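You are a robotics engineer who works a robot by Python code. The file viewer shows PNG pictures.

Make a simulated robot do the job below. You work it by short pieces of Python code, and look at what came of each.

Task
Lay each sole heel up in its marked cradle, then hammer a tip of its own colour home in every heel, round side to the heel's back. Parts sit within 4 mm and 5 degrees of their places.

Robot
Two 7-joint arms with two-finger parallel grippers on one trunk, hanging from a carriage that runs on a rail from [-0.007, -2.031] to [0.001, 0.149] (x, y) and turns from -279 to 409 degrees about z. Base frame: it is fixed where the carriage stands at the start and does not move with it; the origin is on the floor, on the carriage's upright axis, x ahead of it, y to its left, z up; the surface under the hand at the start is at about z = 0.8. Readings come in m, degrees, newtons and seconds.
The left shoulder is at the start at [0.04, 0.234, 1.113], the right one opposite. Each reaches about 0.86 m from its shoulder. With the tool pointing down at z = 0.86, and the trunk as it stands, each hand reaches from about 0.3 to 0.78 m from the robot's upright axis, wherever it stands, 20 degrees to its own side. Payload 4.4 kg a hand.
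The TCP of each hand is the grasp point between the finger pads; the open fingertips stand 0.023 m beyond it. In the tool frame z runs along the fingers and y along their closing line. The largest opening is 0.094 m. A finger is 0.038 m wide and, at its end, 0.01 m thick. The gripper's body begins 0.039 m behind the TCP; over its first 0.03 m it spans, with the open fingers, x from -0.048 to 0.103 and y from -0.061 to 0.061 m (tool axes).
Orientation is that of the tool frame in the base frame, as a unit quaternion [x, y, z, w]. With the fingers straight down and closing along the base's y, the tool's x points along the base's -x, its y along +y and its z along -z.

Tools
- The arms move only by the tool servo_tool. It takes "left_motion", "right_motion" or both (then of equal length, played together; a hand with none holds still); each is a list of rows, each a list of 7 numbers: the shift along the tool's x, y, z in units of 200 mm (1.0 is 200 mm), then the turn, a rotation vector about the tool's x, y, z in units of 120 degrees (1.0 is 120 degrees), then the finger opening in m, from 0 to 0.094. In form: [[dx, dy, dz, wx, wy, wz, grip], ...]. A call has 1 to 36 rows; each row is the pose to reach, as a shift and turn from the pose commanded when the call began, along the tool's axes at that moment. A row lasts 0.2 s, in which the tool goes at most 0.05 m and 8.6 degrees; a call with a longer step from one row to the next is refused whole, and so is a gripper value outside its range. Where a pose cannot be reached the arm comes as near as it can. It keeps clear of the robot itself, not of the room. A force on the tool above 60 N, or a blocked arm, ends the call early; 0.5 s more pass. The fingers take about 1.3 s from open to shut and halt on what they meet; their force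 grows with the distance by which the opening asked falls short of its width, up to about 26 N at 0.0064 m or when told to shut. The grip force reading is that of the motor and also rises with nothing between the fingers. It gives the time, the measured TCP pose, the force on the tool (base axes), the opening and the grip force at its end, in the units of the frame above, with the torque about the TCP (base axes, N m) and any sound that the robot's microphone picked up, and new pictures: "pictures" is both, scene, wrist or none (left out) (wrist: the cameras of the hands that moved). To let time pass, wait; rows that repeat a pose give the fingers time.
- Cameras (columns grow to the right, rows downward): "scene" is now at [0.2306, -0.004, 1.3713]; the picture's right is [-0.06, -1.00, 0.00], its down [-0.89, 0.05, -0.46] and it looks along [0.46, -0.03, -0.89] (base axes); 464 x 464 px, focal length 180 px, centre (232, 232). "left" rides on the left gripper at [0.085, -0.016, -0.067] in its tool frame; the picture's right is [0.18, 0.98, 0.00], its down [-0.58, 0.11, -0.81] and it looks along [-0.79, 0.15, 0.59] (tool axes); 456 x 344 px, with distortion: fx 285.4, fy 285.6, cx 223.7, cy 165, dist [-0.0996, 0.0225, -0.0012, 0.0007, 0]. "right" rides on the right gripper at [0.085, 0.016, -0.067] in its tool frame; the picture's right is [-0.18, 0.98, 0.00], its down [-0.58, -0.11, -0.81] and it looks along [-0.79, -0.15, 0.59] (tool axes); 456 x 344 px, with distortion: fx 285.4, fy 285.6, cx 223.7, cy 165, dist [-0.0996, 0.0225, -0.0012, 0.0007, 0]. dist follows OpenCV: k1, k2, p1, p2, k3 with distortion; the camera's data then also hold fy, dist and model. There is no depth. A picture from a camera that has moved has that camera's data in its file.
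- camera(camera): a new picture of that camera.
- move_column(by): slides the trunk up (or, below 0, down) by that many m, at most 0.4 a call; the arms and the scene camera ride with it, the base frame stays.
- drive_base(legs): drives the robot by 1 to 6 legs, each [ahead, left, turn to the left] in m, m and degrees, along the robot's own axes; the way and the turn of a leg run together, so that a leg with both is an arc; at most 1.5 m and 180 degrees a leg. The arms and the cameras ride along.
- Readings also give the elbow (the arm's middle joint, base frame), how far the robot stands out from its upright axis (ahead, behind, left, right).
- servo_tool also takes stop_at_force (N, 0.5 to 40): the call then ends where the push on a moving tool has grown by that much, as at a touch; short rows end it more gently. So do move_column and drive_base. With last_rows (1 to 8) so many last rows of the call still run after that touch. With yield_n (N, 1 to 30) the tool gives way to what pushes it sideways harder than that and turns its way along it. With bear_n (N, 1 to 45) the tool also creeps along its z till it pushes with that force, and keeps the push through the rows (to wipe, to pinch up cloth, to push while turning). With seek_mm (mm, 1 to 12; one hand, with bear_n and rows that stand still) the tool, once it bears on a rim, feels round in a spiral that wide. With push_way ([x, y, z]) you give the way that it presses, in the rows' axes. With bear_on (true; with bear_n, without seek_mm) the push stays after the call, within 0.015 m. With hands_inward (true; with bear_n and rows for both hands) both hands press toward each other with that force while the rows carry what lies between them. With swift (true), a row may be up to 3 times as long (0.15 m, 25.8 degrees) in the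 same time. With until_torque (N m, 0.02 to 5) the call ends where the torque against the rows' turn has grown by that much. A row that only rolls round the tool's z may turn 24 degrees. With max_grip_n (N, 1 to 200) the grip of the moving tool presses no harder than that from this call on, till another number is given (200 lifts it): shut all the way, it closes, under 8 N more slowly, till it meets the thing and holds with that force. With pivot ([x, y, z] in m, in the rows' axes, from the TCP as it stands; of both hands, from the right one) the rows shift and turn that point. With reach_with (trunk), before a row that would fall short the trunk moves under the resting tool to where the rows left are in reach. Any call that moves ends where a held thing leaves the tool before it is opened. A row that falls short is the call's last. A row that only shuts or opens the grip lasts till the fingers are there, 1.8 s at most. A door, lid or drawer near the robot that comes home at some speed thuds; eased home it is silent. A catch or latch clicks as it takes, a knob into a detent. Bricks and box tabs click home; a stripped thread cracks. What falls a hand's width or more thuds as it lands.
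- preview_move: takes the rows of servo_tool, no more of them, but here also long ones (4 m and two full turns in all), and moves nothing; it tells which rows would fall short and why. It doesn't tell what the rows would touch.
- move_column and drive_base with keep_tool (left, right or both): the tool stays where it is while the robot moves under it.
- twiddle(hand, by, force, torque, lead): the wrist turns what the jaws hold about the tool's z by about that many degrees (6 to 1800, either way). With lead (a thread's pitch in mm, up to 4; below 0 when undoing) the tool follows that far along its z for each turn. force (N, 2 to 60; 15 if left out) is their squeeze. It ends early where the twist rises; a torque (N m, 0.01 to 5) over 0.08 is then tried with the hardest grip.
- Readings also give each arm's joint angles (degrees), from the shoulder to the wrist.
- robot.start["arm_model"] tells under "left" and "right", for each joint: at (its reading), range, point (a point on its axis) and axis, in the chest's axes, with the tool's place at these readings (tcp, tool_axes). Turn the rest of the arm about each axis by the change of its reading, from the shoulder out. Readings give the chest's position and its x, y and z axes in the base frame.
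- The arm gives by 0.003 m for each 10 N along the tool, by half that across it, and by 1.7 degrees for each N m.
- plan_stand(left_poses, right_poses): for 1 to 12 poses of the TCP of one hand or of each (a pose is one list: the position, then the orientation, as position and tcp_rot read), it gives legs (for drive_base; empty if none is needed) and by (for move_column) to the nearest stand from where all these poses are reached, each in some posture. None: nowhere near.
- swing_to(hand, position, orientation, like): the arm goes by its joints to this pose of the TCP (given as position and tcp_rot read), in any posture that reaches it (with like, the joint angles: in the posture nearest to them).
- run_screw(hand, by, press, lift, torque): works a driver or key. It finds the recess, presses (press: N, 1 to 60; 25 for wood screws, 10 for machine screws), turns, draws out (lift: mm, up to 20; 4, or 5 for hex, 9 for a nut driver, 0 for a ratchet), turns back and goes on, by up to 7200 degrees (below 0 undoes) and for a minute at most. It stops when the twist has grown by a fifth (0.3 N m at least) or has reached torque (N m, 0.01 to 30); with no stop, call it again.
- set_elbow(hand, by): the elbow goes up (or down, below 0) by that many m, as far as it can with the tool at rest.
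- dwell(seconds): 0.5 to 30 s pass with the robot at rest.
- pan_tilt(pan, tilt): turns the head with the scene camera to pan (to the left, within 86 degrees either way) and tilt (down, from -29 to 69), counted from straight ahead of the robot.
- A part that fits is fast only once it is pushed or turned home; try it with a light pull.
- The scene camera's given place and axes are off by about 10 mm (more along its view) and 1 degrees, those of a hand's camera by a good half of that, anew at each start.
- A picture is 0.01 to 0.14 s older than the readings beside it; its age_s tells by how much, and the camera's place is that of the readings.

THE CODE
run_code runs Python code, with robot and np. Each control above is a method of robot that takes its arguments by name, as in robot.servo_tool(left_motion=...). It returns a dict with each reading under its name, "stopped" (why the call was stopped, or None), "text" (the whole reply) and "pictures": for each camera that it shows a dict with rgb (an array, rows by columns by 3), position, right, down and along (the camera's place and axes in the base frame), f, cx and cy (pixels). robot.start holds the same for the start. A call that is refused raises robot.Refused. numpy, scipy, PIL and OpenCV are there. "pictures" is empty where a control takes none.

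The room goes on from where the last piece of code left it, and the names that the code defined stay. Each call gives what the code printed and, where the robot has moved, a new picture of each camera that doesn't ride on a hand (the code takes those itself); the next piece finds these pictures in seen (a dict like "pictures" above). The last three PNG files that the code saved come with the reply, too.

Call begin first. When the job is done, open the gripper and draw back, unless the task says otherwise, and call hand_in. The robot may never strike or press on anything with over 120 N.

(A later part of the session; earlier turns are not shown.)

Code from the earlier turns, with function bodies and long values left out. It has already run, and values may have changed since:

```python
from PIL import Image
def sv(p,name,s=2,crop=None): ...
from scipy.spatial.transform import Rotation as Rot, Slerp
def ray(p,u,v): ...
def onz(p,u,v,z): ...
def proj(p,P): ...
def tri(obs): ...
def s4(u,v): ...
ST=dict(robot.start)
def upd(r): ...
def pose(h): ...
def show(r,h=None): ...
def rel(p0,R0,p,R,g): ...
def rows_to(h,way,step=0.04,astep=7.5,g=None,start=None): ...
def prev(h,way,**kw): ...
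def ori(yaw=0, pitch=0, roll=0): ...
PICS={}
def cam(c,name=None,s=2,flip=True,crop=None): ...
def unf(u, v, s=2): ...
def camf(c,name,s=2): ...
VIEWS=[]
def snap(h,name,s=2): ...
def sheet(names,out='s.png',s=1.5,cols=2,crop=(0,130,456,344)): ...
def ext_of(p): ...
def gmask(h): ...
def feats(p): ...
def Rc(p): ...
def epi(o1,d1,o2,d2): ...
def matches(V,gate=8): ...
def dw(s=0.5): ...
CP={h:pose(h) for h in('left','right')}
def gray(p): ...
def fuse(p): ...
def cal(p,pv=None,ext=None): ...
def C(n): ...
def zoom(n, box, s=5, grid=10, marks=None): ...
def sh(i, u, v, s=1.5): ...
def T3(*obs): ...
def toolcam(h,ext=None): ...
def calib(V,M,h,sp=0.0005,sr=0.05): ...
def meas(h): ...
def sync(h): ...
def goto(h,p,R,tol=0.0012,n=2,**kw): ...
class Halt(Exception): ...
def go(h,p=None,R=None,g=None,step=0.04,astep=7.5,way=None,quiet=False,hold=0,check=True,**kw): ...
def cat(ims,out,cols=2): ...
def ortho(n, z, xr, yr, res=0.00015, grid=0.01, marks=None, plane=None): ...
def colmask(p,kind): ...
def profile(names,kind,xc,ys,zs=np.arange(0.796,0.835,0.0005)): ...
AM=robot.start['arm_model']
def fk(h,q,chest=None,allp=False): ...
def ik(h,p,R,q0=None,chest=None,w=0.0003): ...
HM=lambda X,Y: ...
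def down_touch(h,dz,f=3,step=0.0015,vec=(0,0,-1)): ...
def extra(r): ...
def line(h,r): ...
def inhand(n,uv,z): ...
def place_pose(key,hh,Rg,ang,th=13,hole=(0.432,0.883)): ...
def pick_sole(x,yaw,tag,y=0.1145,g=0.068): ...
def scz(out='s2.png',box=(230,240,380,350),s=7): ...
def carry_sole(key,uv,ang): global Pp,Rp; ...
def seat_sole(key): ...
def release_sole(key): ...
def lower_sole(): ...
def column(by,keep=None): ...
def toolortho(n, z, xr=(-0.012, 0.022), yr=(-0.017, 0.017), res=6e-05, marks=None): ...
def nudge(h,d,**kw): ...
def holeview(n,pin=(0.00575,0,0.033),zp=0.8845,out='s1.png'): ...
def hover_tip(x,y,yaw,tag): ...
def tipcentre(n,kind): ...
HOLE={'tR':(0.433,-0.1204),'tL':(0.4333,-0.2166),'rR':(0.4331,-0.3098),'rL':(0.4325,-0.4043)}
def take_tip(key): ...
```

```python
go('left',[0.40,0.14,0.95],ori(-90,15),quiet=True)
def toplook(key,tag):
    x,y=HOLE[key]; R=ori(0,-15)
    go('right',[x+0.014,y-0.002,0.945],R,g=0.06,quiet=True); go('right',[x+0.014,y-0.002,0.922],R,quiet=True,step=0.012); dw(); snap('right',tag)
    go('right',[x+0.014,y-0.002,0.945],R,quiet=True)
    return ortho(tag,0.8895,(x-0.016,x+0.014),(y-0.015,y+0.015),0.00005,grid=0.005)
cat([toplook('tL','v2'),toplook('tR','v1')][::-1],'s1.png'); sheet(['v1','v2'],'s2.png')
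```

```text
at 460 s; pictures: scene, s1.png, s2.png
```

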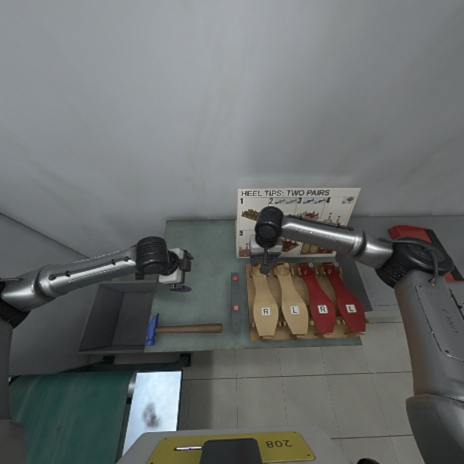

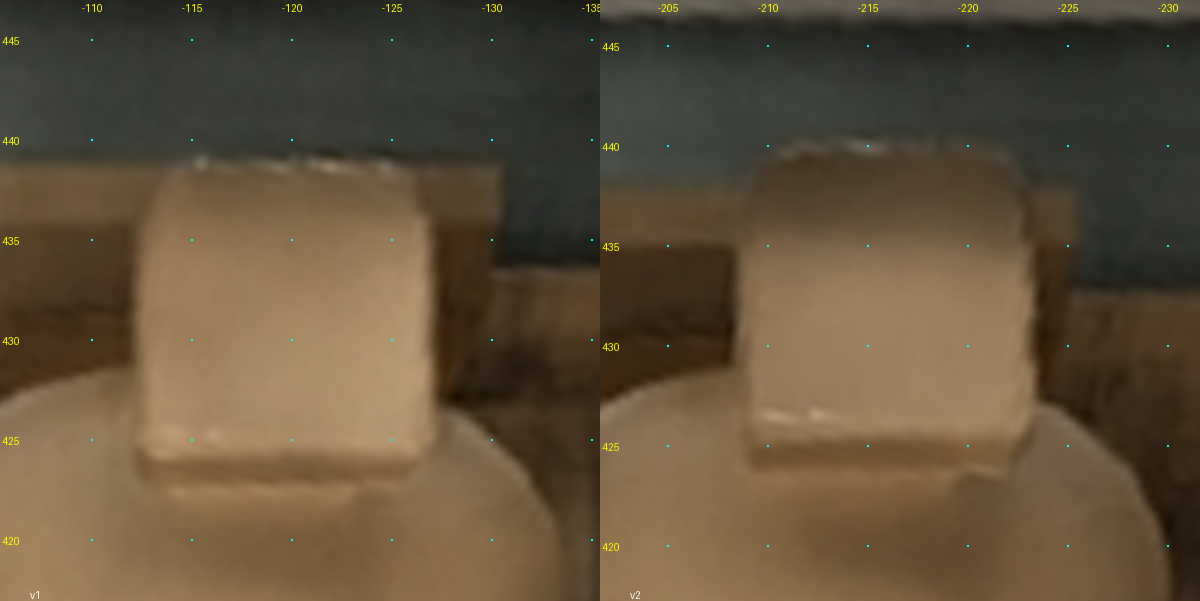

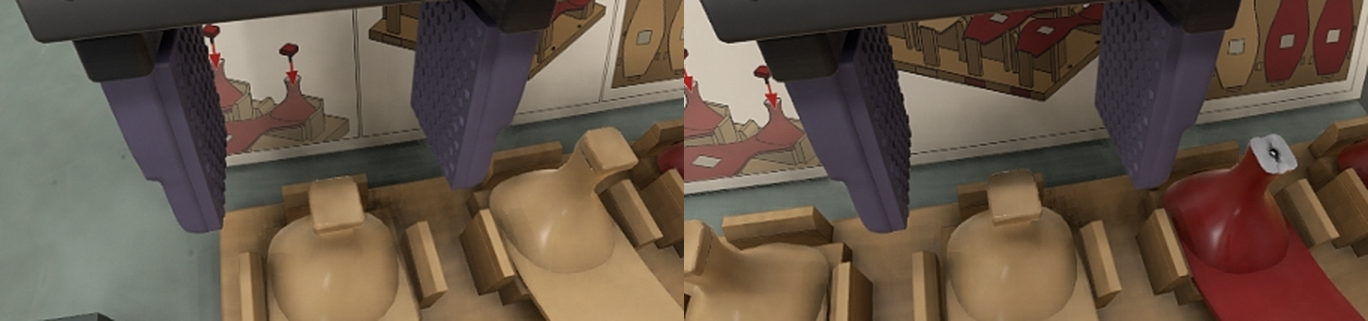

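```python
go('left',way=[([0.42,0.25,1.02],ori(-70,5)),([0.48,0.40,1.10],ori(-60,0))],quiet=True)
go('right',way=[([0.38,-0.05,0.98],ori(40,-5)),([0.27,0.12,0.95],ori(90,-15))],g=0.094,quiet=True); dw(); snap('right','m1')
go('right',[0.25,0.23,0.92],ori(90,-10)); dw(); snap('right','m2')
go('right',[0.30,0.22,0.90],ori(130,0)); dw(); snap('right','m3')
go('right',[0.23,0.20,0.90],ori(60,0)); dw(); snap('right','m4')
sheet(['m1','m2','m3','m4'],'s1.png')
cat([ortho(n,0.813,(0.18,0.31),(0.02,0.31),0.00025) for n in('m1','m2')],'s2.png',1)
```

```text
right p [0.2509 0.2307 0.9141] F [0.3, 0.5, -0.3] M [-0.01, 0.03, 0.0] w 0.0938 gf 0.0 j [63, -24, -101, 83, 68, -97, 20] stop  
right p [0.2996 0.2207 0.8963] F [-0.6, 0.0, 0.6] M [0.0, 0.01, 0.0] w 0.0938 gf 0.0 j [66, -17, -103, 85, 67, -83, -24] stop  
right p [0.2298 0.2006 0.8961] F [0.0, -0.8, -0.1] M [0.0, -0.01, 0.01] w 0.0938 gf 0.0 j [55, -14, -99, 96, 56, -95, 52] stop
at 473 s; pictures: scene, s1.png, s2.png
```

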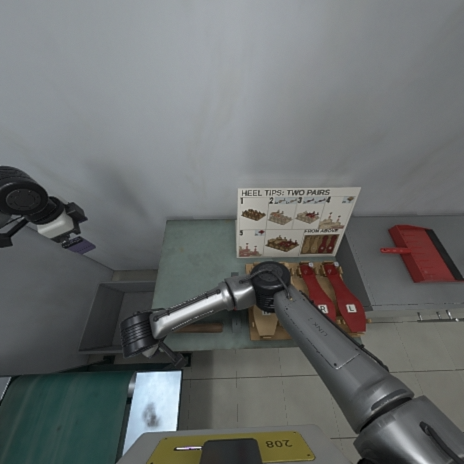

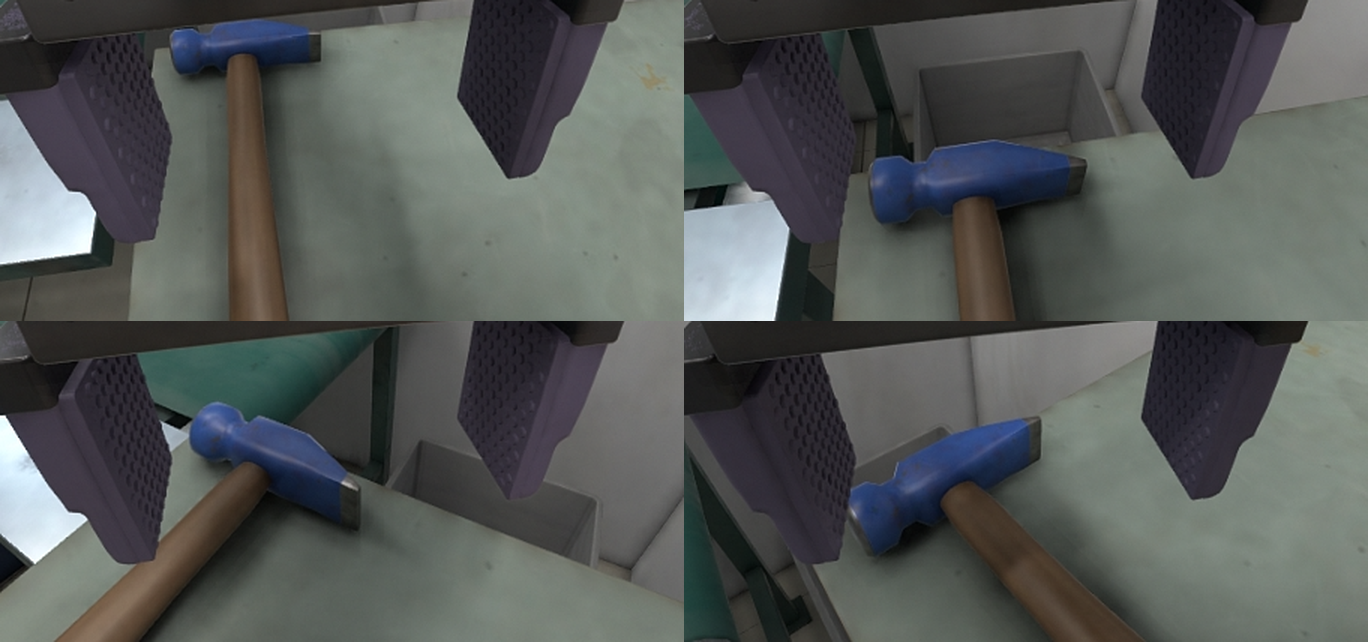

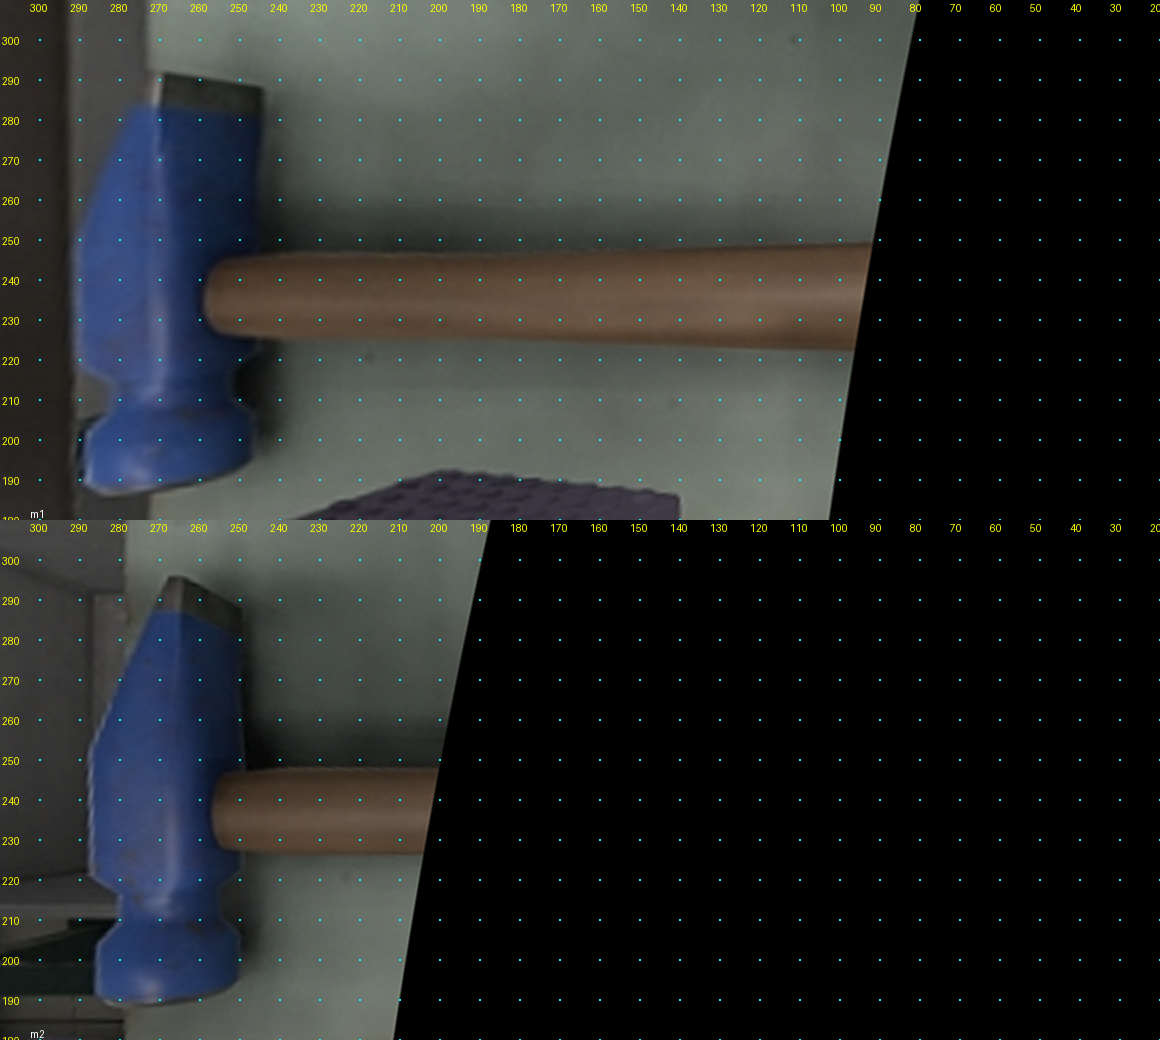

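```python
go('right',way=[([0.30,0.10,0.98],ori(60,0)),([0.38,-0.15,1.0],ori(30,0))],quiet=True)
tc=toolcam('right')
for uv in[(48,316),(800,245),(835,95),(0,125)]:
    print([onz(tc,*unf(*uv),z).round(4) for z in(-0.039,-0.05,-0.06)])
# hammer frame: hx = handle->head, hz = -(face dir), at the head's centre
RH0=Rot.from_matrix(np.array([[0,1,0],[0,0,1],[1,0,0]]).T.astype(float))   # on the table: hx=+y, hy=+z, hz=+x
print(RH0.apply([1,0,0]),RH0.apply([0,0,1]),np.linalg.det(RH0.as_matrix()))
PH0=np.array([0.2365,0.268,0.812])
def grip_def(yaw,tilt,L):
    # tilt>0: wrist leans towards the peen side (+x on the table)
    R=Rot.from_euler('y',tilt,degrees=True)*ori(yaw,0)
    P=PH0+[0,-L,0]-R.apply([0,0,0.011])
    return P,R,RH0.inv().apply(P-PH0),RH0.inv()*R
def tool_for(PH,RH,g): return PH+RH.apply(g[2]),RH*g[3]
rng=np.random.default_rng(0)
def sols(h,P,R,cz,n=12):
    out=[];rg=np.array(AM[h]['range'])
    for i in range(n):
        q,e1,e2=ik(h,P,R,rng.uniform(rg[:,0],rg[:,1])*0.7+np.array([20,10,-25,20,0,0,0]),chest=(np.array([0,0,cz]),0))
        if e1<1 and e2<0.5: out.append(q.round().astype(int).tolist())
    return out
for yaw in(90,-90):
    g=grip_def(yaw,15,0.07)
    for cz in(1.26,1.36):
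        q,e1,e2=ik('left',g[0],g[1],[50,50,-90,125,50,-70,yaw+70],chest=(np.array([0,0,cz]),0)); print('pick',yaw,cz,q.round(),round(e1,1),round(e2,1))
    for phi in(0,30):
      for k in('tR','rL'):
        RH=Rot.from_euler('z',phi,degrees=True); P,R=tool_for(np.array([*HOLE[k],0.9355]),RH,g)
        q,e1,e2=ik('left',P,R,[50,10,-90,80,50,-20,yaw+40],chest=(np.array([0,0,1.26]),0)); print(' strike',yaw,phi,k,P,R.apply([0,0,1]),q.round(),round(e1,1),round(e2,1),fk('left',q,(np.array([0,0,1.26]),0),True)[3])
```

```text
[array([ 0.0258,  0.0471, -0.039 ]), array([ 0.0463,  0.0348, -0.05  ]), array([ 0.065 ,  0.0236, -0.06  ])]
[array([ 0.0269, -0.0463, -0.039 ]), array([ 0.0471, -0.0264, -0.05  ]), array([ 0.0654, -0.0083, -0.06  ])]
[array([-0.0633, -0.13  , -0.039 ]), array([-0.012 , -0.0813, -0.05  ]), array([ 0.0345, -0.0369, -0.06  ])]
[array([-0.0811,  0.1009, -0.039 ]), array([-0.0237,  0.0701, -0.05  ]), array([ 0.0284,  0.042 , -0.06  ])]
[0. 1. 0.] [1. 0. 0.] 1.0
pick 90 1.26 [ 45.  51. -95. 127.  57. -80. 170.] 0.0 0.0
pick 90 1.36 [ 38.  45. -97. 110.  52. -70. 164.] 0.0 0.0
 strike 90 0 tR [ 0.363  -0.1098  0.9383] [ 0.     -0.9659 -0.2588] [  59.   24. -102.  107.   33.   -2.  112.] 0.0 0.0 [0.3412 0.3594 1.0732]
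 strike 90 0 rL [ 0.3625 -0.3937  0.9383] [ 0.     -0.9659 -0.2588] [ 46. -20. -86.  61.  84. -14.  49.] 0.0 0.0 [0.2881 0.0781 1.0248]
 strike 90 30 tR [ 0.3671 -0.1462  0.9383] [ 0.483  -0.8365 -0.2588] [ 26.  15. -73. 112.  -4. -34. 125.] 0.0 0.0 [0.2117 0.3035 0.9328]
 strike 90 30 rL [ 0.3666 -0.4301  0.9383] [ 0.483  -0.8365 -0.2588] [ 43. -23. -90.  63. -20. -23. 157.] 22.2 6.5 [0.2656 0.0592 1.0156]
pick -90 1.26 [ 45.  51. -95. 127.  57. -80. -10.] 0.0 0.0
pick -90 1.36 [ 38.  45. -97. 110.  52. -70. -16.] 0.0 0.0
 strike -90 0 tR [ 0.363  -0.1098  0.9383] [-0.     -0.9659 -0.2588] [  59.   24. -102.  107.   33.   -2.  -68.] 0.0 0.0 [0.3412 0.3594 1.0732]
 strike -90 0 rL [ 0.3625 -0.3937  0.9383] [-0.     -0.9659 -0.2588] [  46.  -20.  -86.   61.   84.  -14. -131.] 0.0 0.0 [0.2881 0.0781 1.0248]
 strike -90 30 tR [ 0.3671 -0.1462  0.9383] [ 0.483  -0.8365 -0.2588] [ 29.  16. -76. 112.  -7. -34. -50.] 0.0 0.0 [0.2247 0.3075 0.9409]
 strike -90 30 rL [ 0.3666 -0.4301  0.9383] [ 0.483  -0.8365 -0.2588] [ 43. -23. -90.  63. -20. -23. -23.] 22.2 6.5 [0.2656 0.0592 1.0156]
at 475 s; pictures: scene
```

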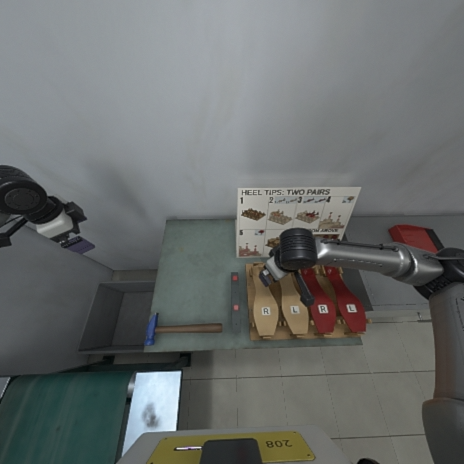

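```python
Rh=Rot.from_euler('y',7,degrees=True)*ori(-90,0); Ph=np.array([0.2365,0.206,0.812])-Rh.apply([0,0,0.0147]); print(Ph)
go('left',way=[([0.36,0.27,1.0],ori(-90,0)),([0.28,0.22,0.94],Rh)],g=0.036)
goto('left',Ph+[0,0,0.03],Rh,step=0.02); dw(); snap('left','n1'); line('left',ST|{'stopped':None})
cat([toolortho('n1',0.0447,xr=(-0.04,0.04),yr=(-0.04,0.04),res=0.00015),Image.fromarray(PICS['n1']['rgb']).rotate(180).resize((684,516))],'s1.png')
```

```text
[0.2383 0.206  0.8266]
left p [0.2751 0.2197 0.9373] F [0.3, -0.4, 0.1] M [-0.02, -0.02, -0.01] w 0.0362 gf 0.0 j [56, 59, -88, 140, 65, -87, -8] stop  
left p [0.2383 0.2068 0.8576] F [0.6, 0.9, -0.5] M [0.0, -0.03, -0.04] w 0.0362 gf 0.0 j [47, 55, -96, 136, 50, -82, -5] stop
at 481 s; pictures: scene, s1.png
```

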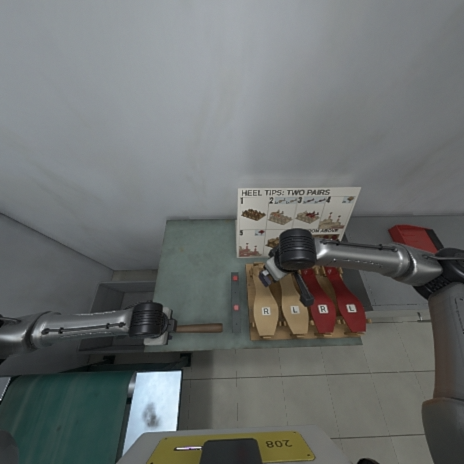

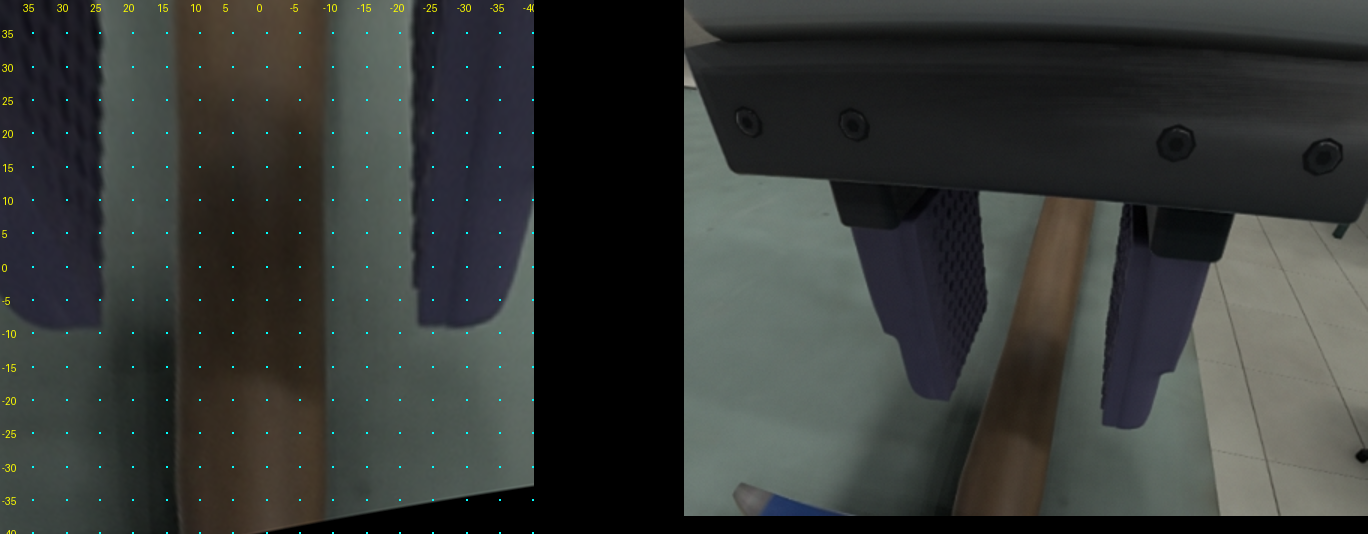

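```python
goto('left',Ph+[0,0,0.008],Rh,step=0.01,tol=0.001)
r=down_touch('left',0.014,f=3,step=0.001); pm,Rm=sync('left'); print(pm,(Rm*Rh.inv()).as_rotvec(degrees=True))
go('left',pm+[0,0,0.0007],None,quiet=True); dw(); snap('left','n2')
go('left',None,None,g=0.0,max_grip_n=12); go('left',None,None,g=0.0,max_grip_n=200,hold=3); dw(); snap('left','n3')
PICK=meas('left'); print(PICK[0])
cat([toolortho(n,0.0147,xr=(-0.04,0.06),yr=(-0.04,0.04),res=0.00015) for n in('n2','n3')],'s1.png')
```

```text
left p [0.2372 0.2059 0.8273] F [-0.6, -1.5, 0.1] M [-0.04, 0.01, -0.01] w 0.0362 gf 0.0 j [44, 53, -97, 131, 47, -79, -6] stop stopped in row 12 (left hand): the force on the tool changed by as much as was asked; the  
[0.2376 0.2065 0.8271] [ 0.0177  0.0082 -0.2597]
left p [0.2376 0.2058 0.8277] F [0.0, -0.1, -0.1] M [-0.03, 0.03, -0.03] w 0.0226 gf 10.9 j [44, 54, -96, 131, 47, -78, -6] stop  
left p [0.2376 0.2058 0.8277] F [0.0, 0.6, 0.0] M [-0.05, -0.05, -0.03] w 0.0225 gf 25.7 j [44, 54, -96, 131, 47, -78, -6] stop  
[0.2375 0.2064 0.8275]
at 491 s; pictures: scene, s1.png
```

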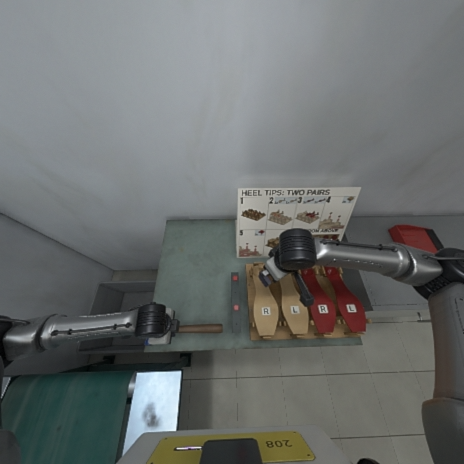

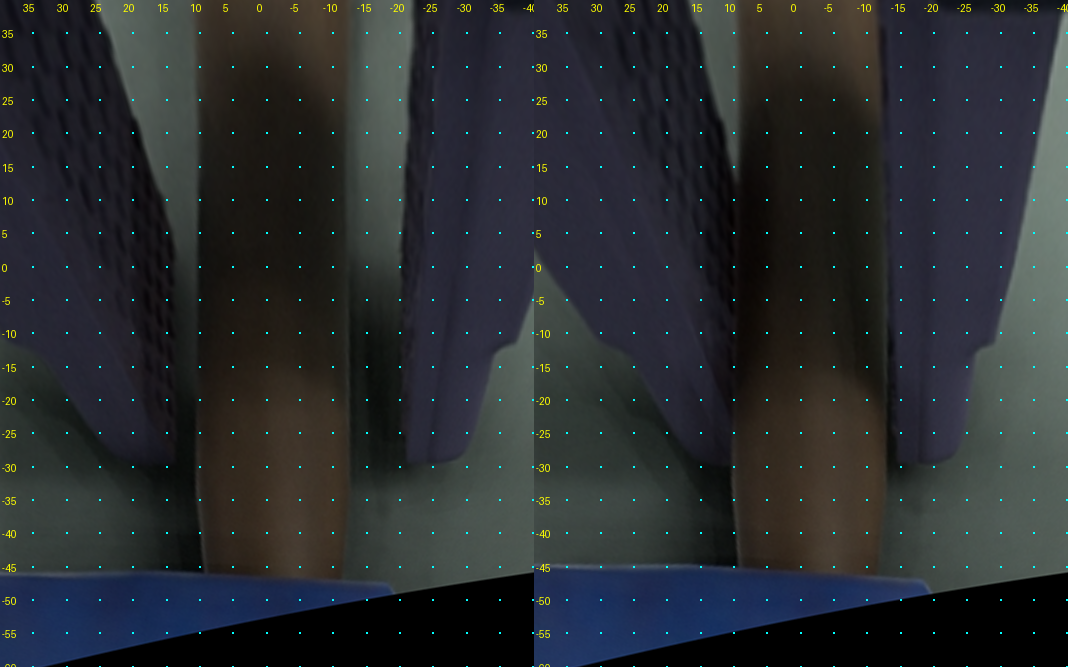

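```python
nudge('left',(0,0,20),step=0.005); r=dw(1.5); line('left',r); snap('left','n4')
nudge('left',(30,0,70),step=0.02); r=dw(1.5); line('left',r); snap('left','n5')
cat([toolortho(n,0.0147,xr=(-0.09,0.07),yr=(-0.03,0.03),res=0.0002) for n in('n2','n3','n4','n5')],'s1.png',4)
```

```text
left p [0.2371 0.2069 0.8468] F [-0.2, -0.5, -1.3] M [0.0, 0.07, 0.0] w 0.0224 gf 24.8 j [46, 54, -96, 134, 49, -81, -6] stop  
left p [0.2685 0.2058 0.9182] F [-0.2, -0.7, -5.3] M [-0.04, -0.06, -0.02] w 0.0224 gf 24.9 j [54, 56, -89, 139, 61, -87, -6] stop
at 497 s; pictures: scene, s1.png
```

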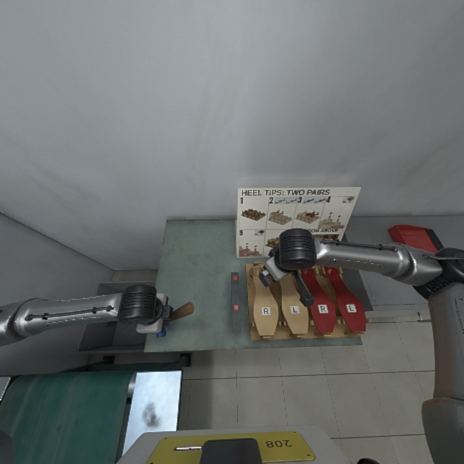

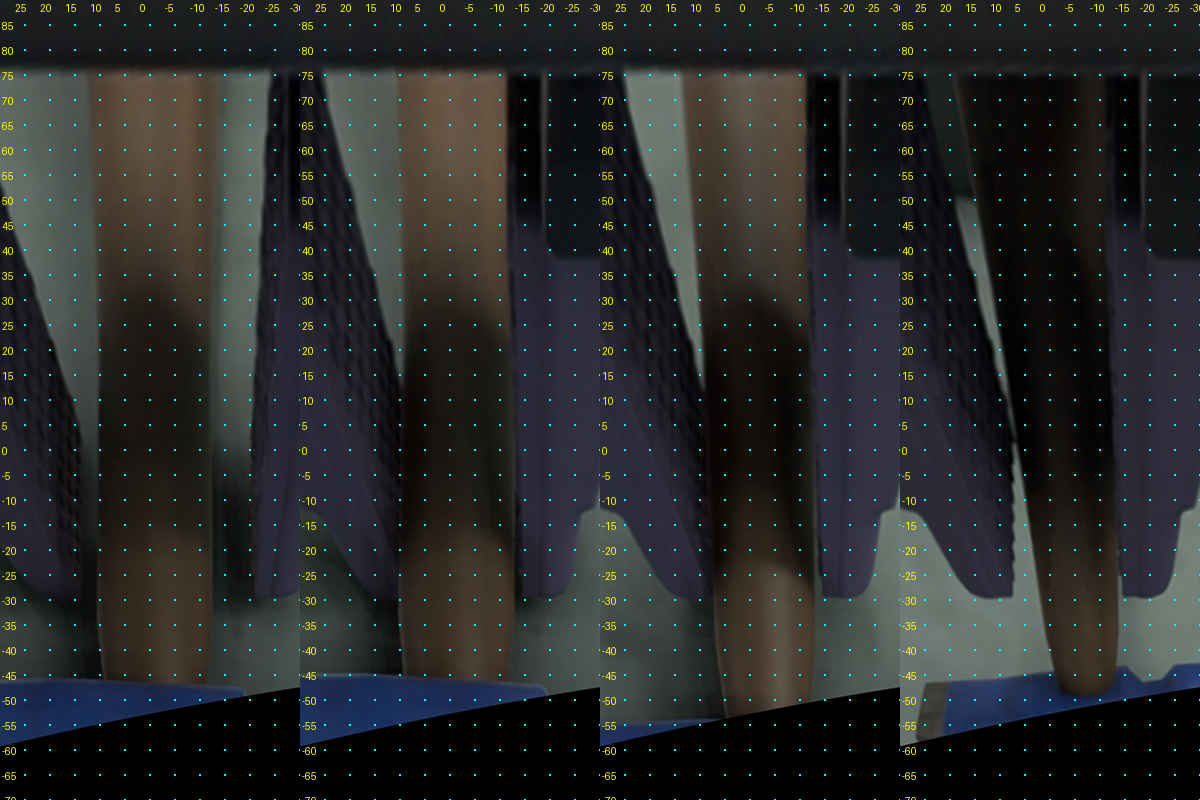

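```python
go('right',[0.36,-0.12,0.99],ori(90,30),g=0.094,quiet=True)
go('left',[0.33,0.17,0.96],None,step=0.015); r=dw(1.0); line('left',r); snap('left','n6'); snap('right','o1')
sheet(['o1'],'s1.png',3,crop=(0,110,456,344)); sheet(['n6'],'s2.png',2)
```

```text
left p [0.3282 0.1685 0.9607] F [-0.2, 0.0, -4.2] M [-0.1, -0.04, -0.01] w 0.0224 gf 25.1 j [61, 48, -84, 132, 72, -92, -6] stop  
left p [0.3277 0.1688 0.9605] F [-0.1, 0.7, -4.5] M [-0.02, 0.02, -0.01] w 0.0224 gf 25.4 j [61, 48, -84, 132, 72, -92, -6] stop
at 502 s; pictures: scene, s1.png, s2.png
```

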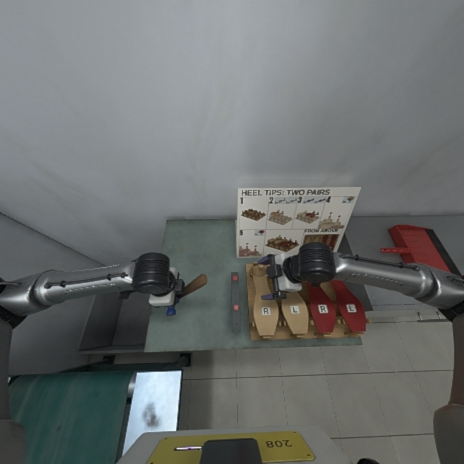

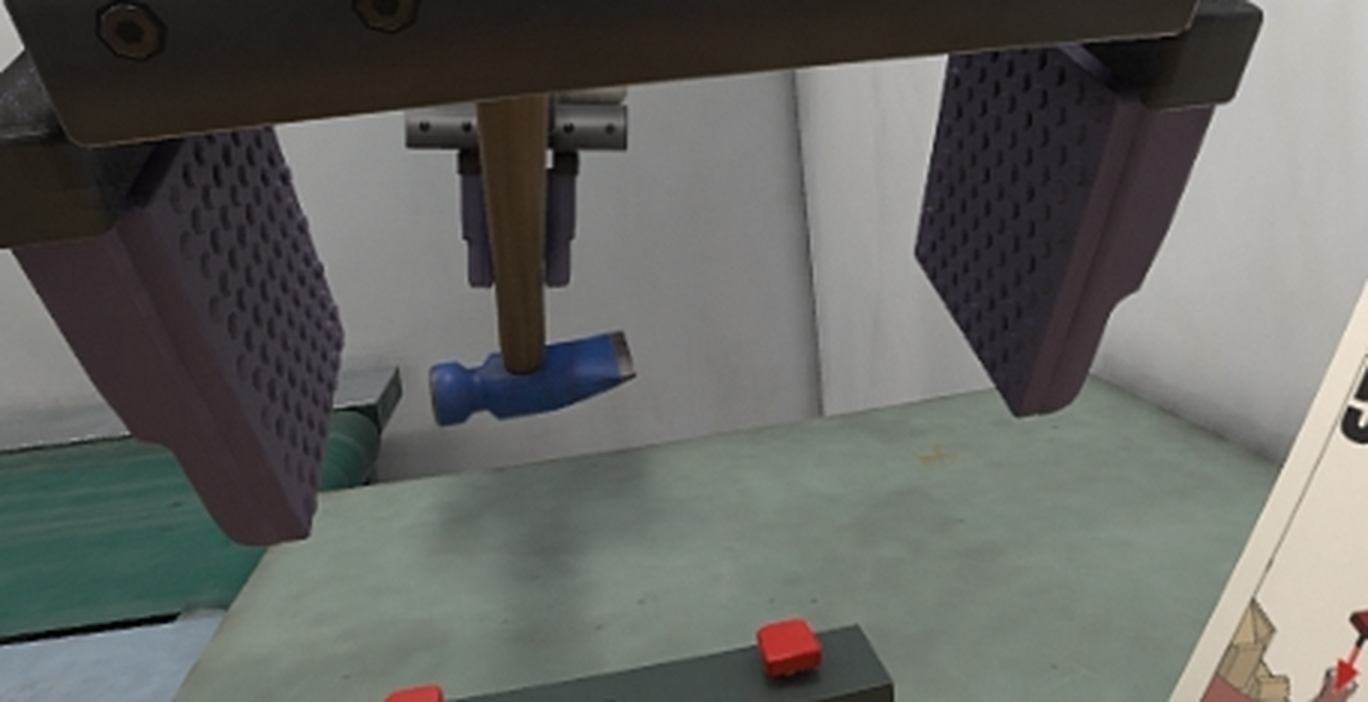

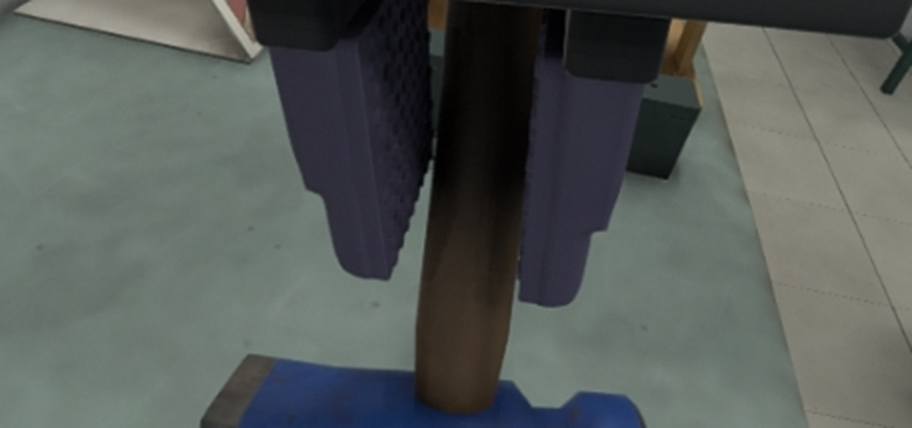

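```python
go('left',[0.34,0.16,0.965],ori(-90,35),astep=3,step=0.01); dw(1.0); snap('left','n7'); snap('right','o2')
go('left',[0.35,0.15,0.975],ori(-90,62),astep=3,step=0.01); r=dw(1.0); line('left',r); snap('left','n8'); snap('right','o3')
sheet(['n7','n8','o2','o3'],'s1.png',1.5)
```

```text
left p [0.3391 0.1604 0.9657] F [0.2, 0.2, -3.9] M [0.17, 0.02, -0.01] w 0.0224 gf 24.6 j [49, 61, -76, 133, 75, -54, -25] stop  
left p [0.35   0.1509 0.9744] F [0.0, -0.2, -4.9] M [0.15, -0.01, 0.0] w 0.0225 gf 25.3 j [39, 64, -70, 126, 110, -33, -62] stop  
left p [0.3495 0.1513 0.9741] F [-0.1, 1.1, -4.2] M [0.13, 0.01, 0.02] w 0.0223 gf 25.0 j [40, 64, -70, 126, 110, -33, -62] stop
at 509 s; pictures: scene, s1.png
```

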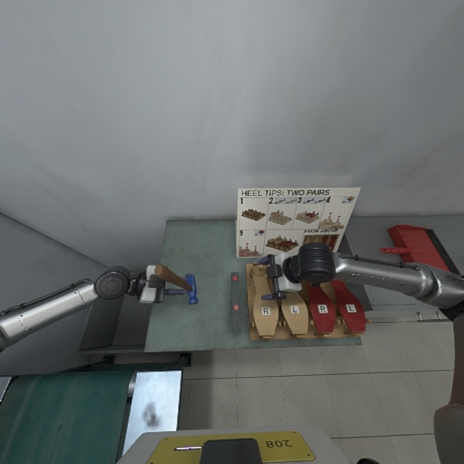

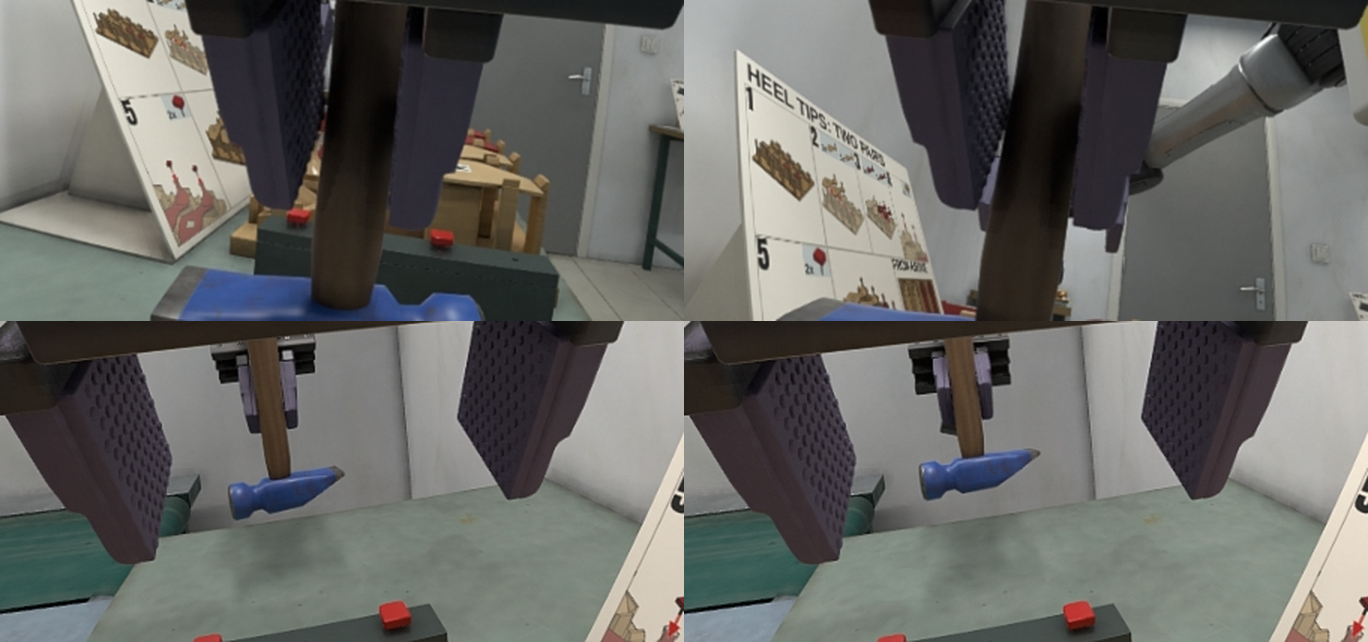

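```python
go('left',[0.35,0.15,0.99],ori(-90,80),astep=3,step=0.01); dw(1.0); snap('left','n9')
go('left',[0.35,0.15,1.0],ori(-90,98),astep=3,step=0.01); r=dw(1.0); line('left',r); snap('left','n10'); snap('right','o4')
sheet(['n3','n9','n10','o4'],'s1.png',1.5); scz(box=(100,230,260,350),s=6);
```

```text
left p [0.3497 0.1499 0.9897] F [0.0, 0.3, -4.4] M [0.15, -0.01, -0.01] w 0.0226 gf 25.3 j [24, 61, -55, 121, 138, -36, -90] stop  
left p [0.3498 0.1511 1.0008] F [0.1, 0.2, -5.3] M [0.15, -0.03, -0.01] w 0.0228 gf 24.6 j [8, 52, -38, 116, 149, -48, -102] stop  
left p [0.3495 0.151  1.0006] F [-0.1, 0.0, -3.8] M [0.13, 0.01, 0.0] w 0.0228 gf 24.7 j [8, 52, -37, 116, 149, -48, -102] stop
at 514 s; pictures: scene, s1.png, s2.png
```

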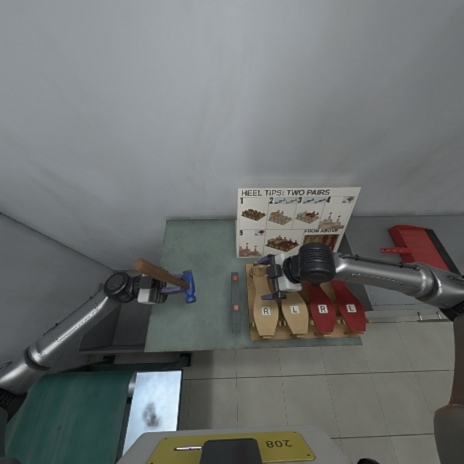

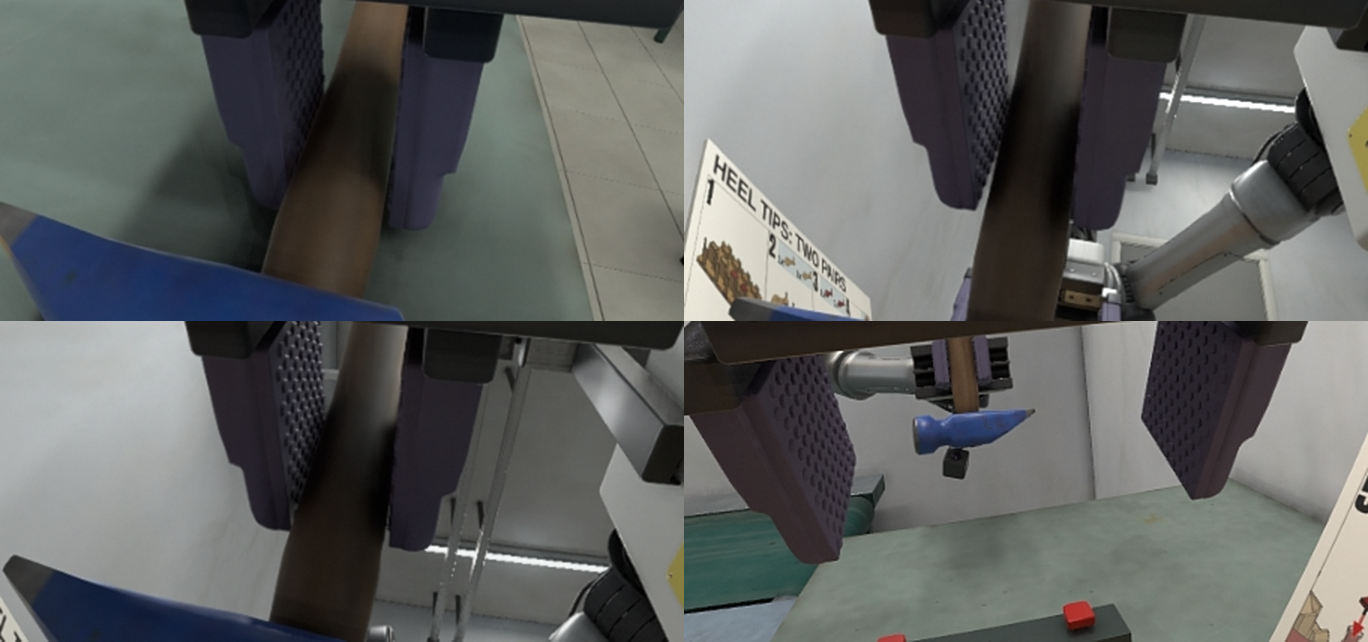

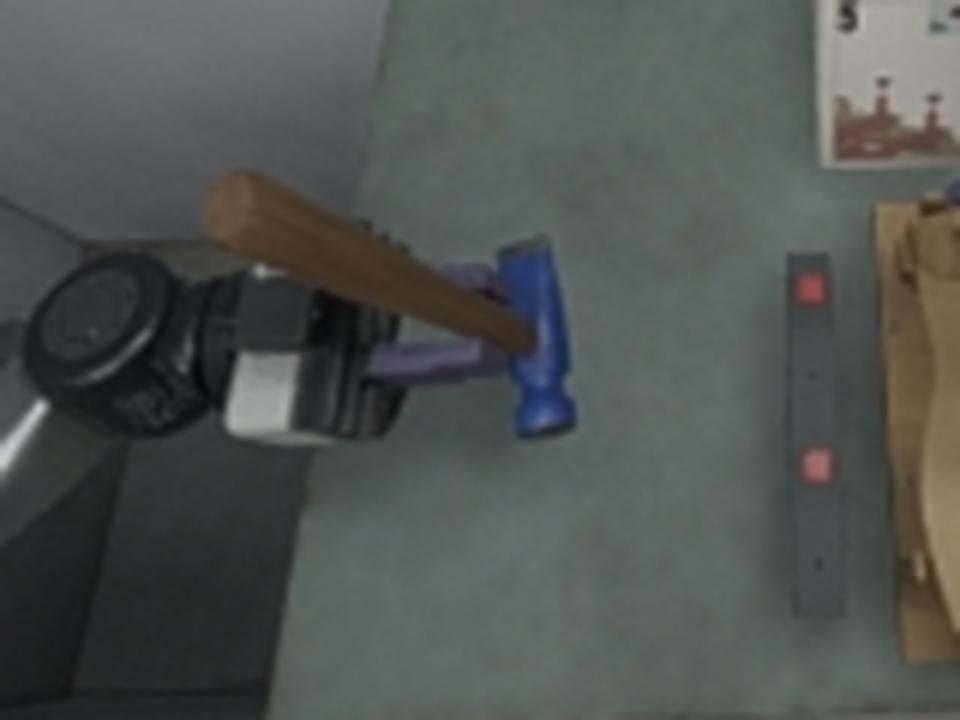

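```python
print(ST['left_elbow'])
go('right',way=[([0.33,-0.03,0.99],ori(65,30)),([0.275,0.03,0.98],ori(50,35))]); dw(); snap('right','o5')
def meas2(h):
    p=snap(h,'tmp'); VIEWS.pop(); fuse(p); return p['tp2'],p['tR2']
def toolplane(n,h,yv=0.0,xr=(-0.08,0.10),zr=(-0.06,0.07),res=0.0002,lp=None):
    # picture n rectified onto hand h's tool plane y=yv ; up=-tool x, left=-tool z ; labels: rows -x, cols -z
    P,R=lp or meas2(h); p=dict(C(n)); A=np.array([[-1,0,0],[0,0,-1],[0,-1,0]])@R.inv().as_matrix()
    p['position']=A@(p['position']-P)
    for k in('right','down','along'): p[k]=A@p[k]
    return ortho(p,-yv,(-xr[1],-xr[0]),(-zr[1],-zr[0]),res,0.01)
toolplane('o5','left').save('s2.png'); sheet(['o5'],'s1.png',3,crop=(0,110,456,344))
```

```text
[0.0994, 0.5189, 1.0176]
right p [0.2786 0.0324 0.9816] F [-0.2, -0.1, 0.6] M [0.01, -0.01, -0.06] w 0.0938 gf 0.0 j [47, 21, -86, 140, 23, -92, 55] stop
at 517 s; pictures: scene, s2.png, s1.png
```

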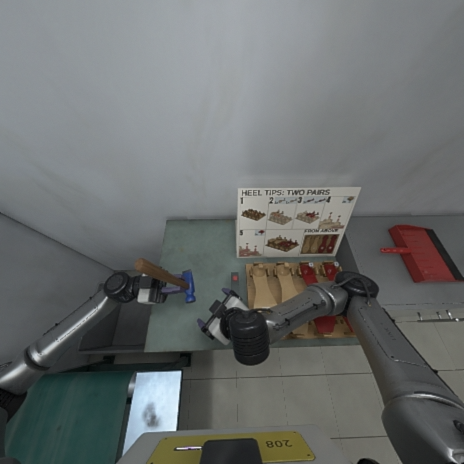

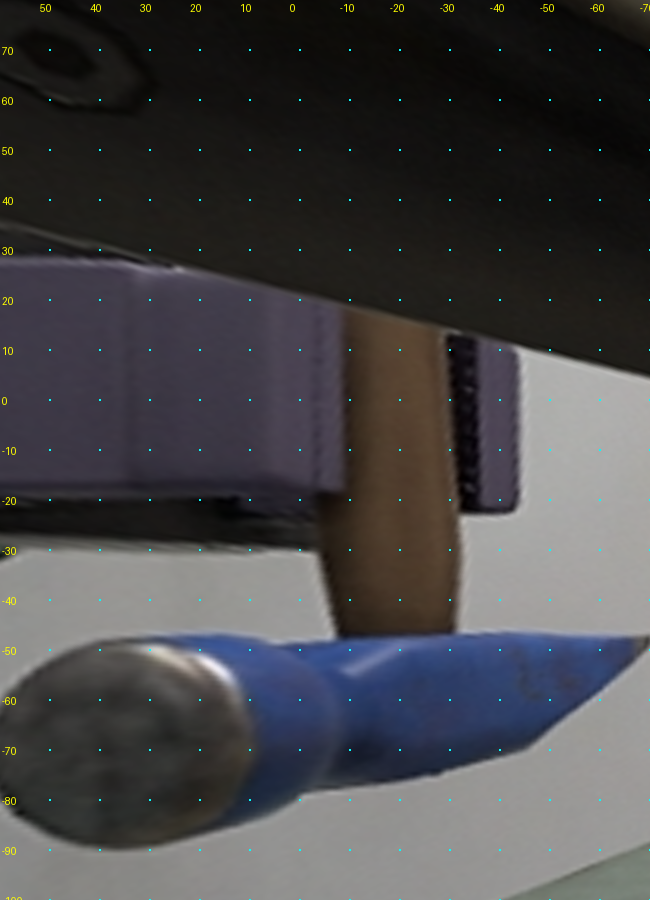

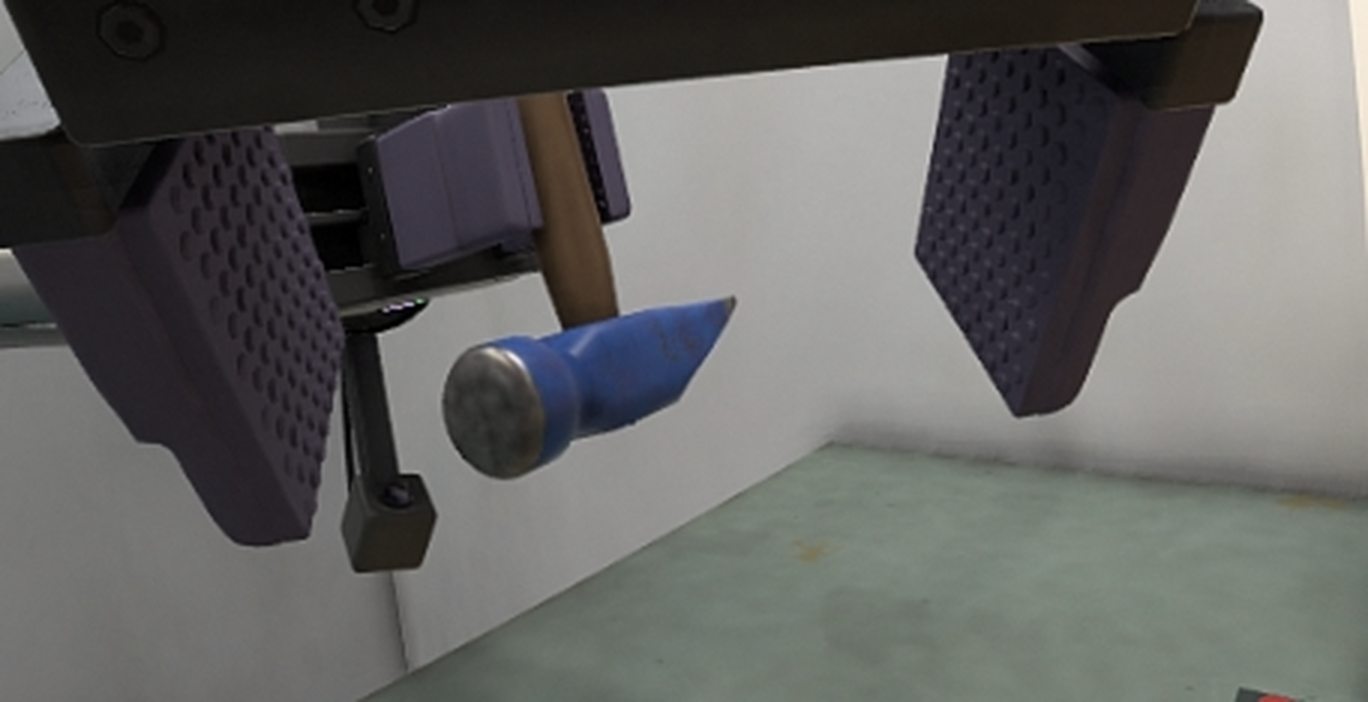

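```python
go('left',[0.35,0.15,1.0],ori(-90,104),astep=2,step=0.01); dw(1.0)
go('left',None,None,g=0.0,max_grip_n=16,hold=4); dw(2.0); 
go('left',None,None,g=0.0,max_grip_n=200,hold=3); dw(0.5); snap('right','o6'); snap('left','n11')
cat([toolplane('o6','left')],'s2.png'); sheet(['n3','n11'],'s1.png')
```

```text
left p [0.349  0.1515 0.9988] F [-0.8, -0.4, -4.5] M [0.06, 0.01, -0.01] w 0.0228 gf 25.0 j [2, 44, -28, 114, 146, -54, -100] stop  
left p [0.3489 0.1516 0.9991] F [-0.4, 0.0, -4.7] M [0.07, 0.0, 0.01] w 0.0223 gf 16.2 j [2, 45, -28, 114, 146, -54, -100] stop  
left p [0.349  0.1517 0.9993] F [0.4, -0.2, -5.0] M [0.12, -0.02, -0.02] w 0.0223 gf 25.5 j [2, 45, -28, 114, 146, -54, -100] stop
at 524 s; pictures: scene, s2.png, s1.png
```

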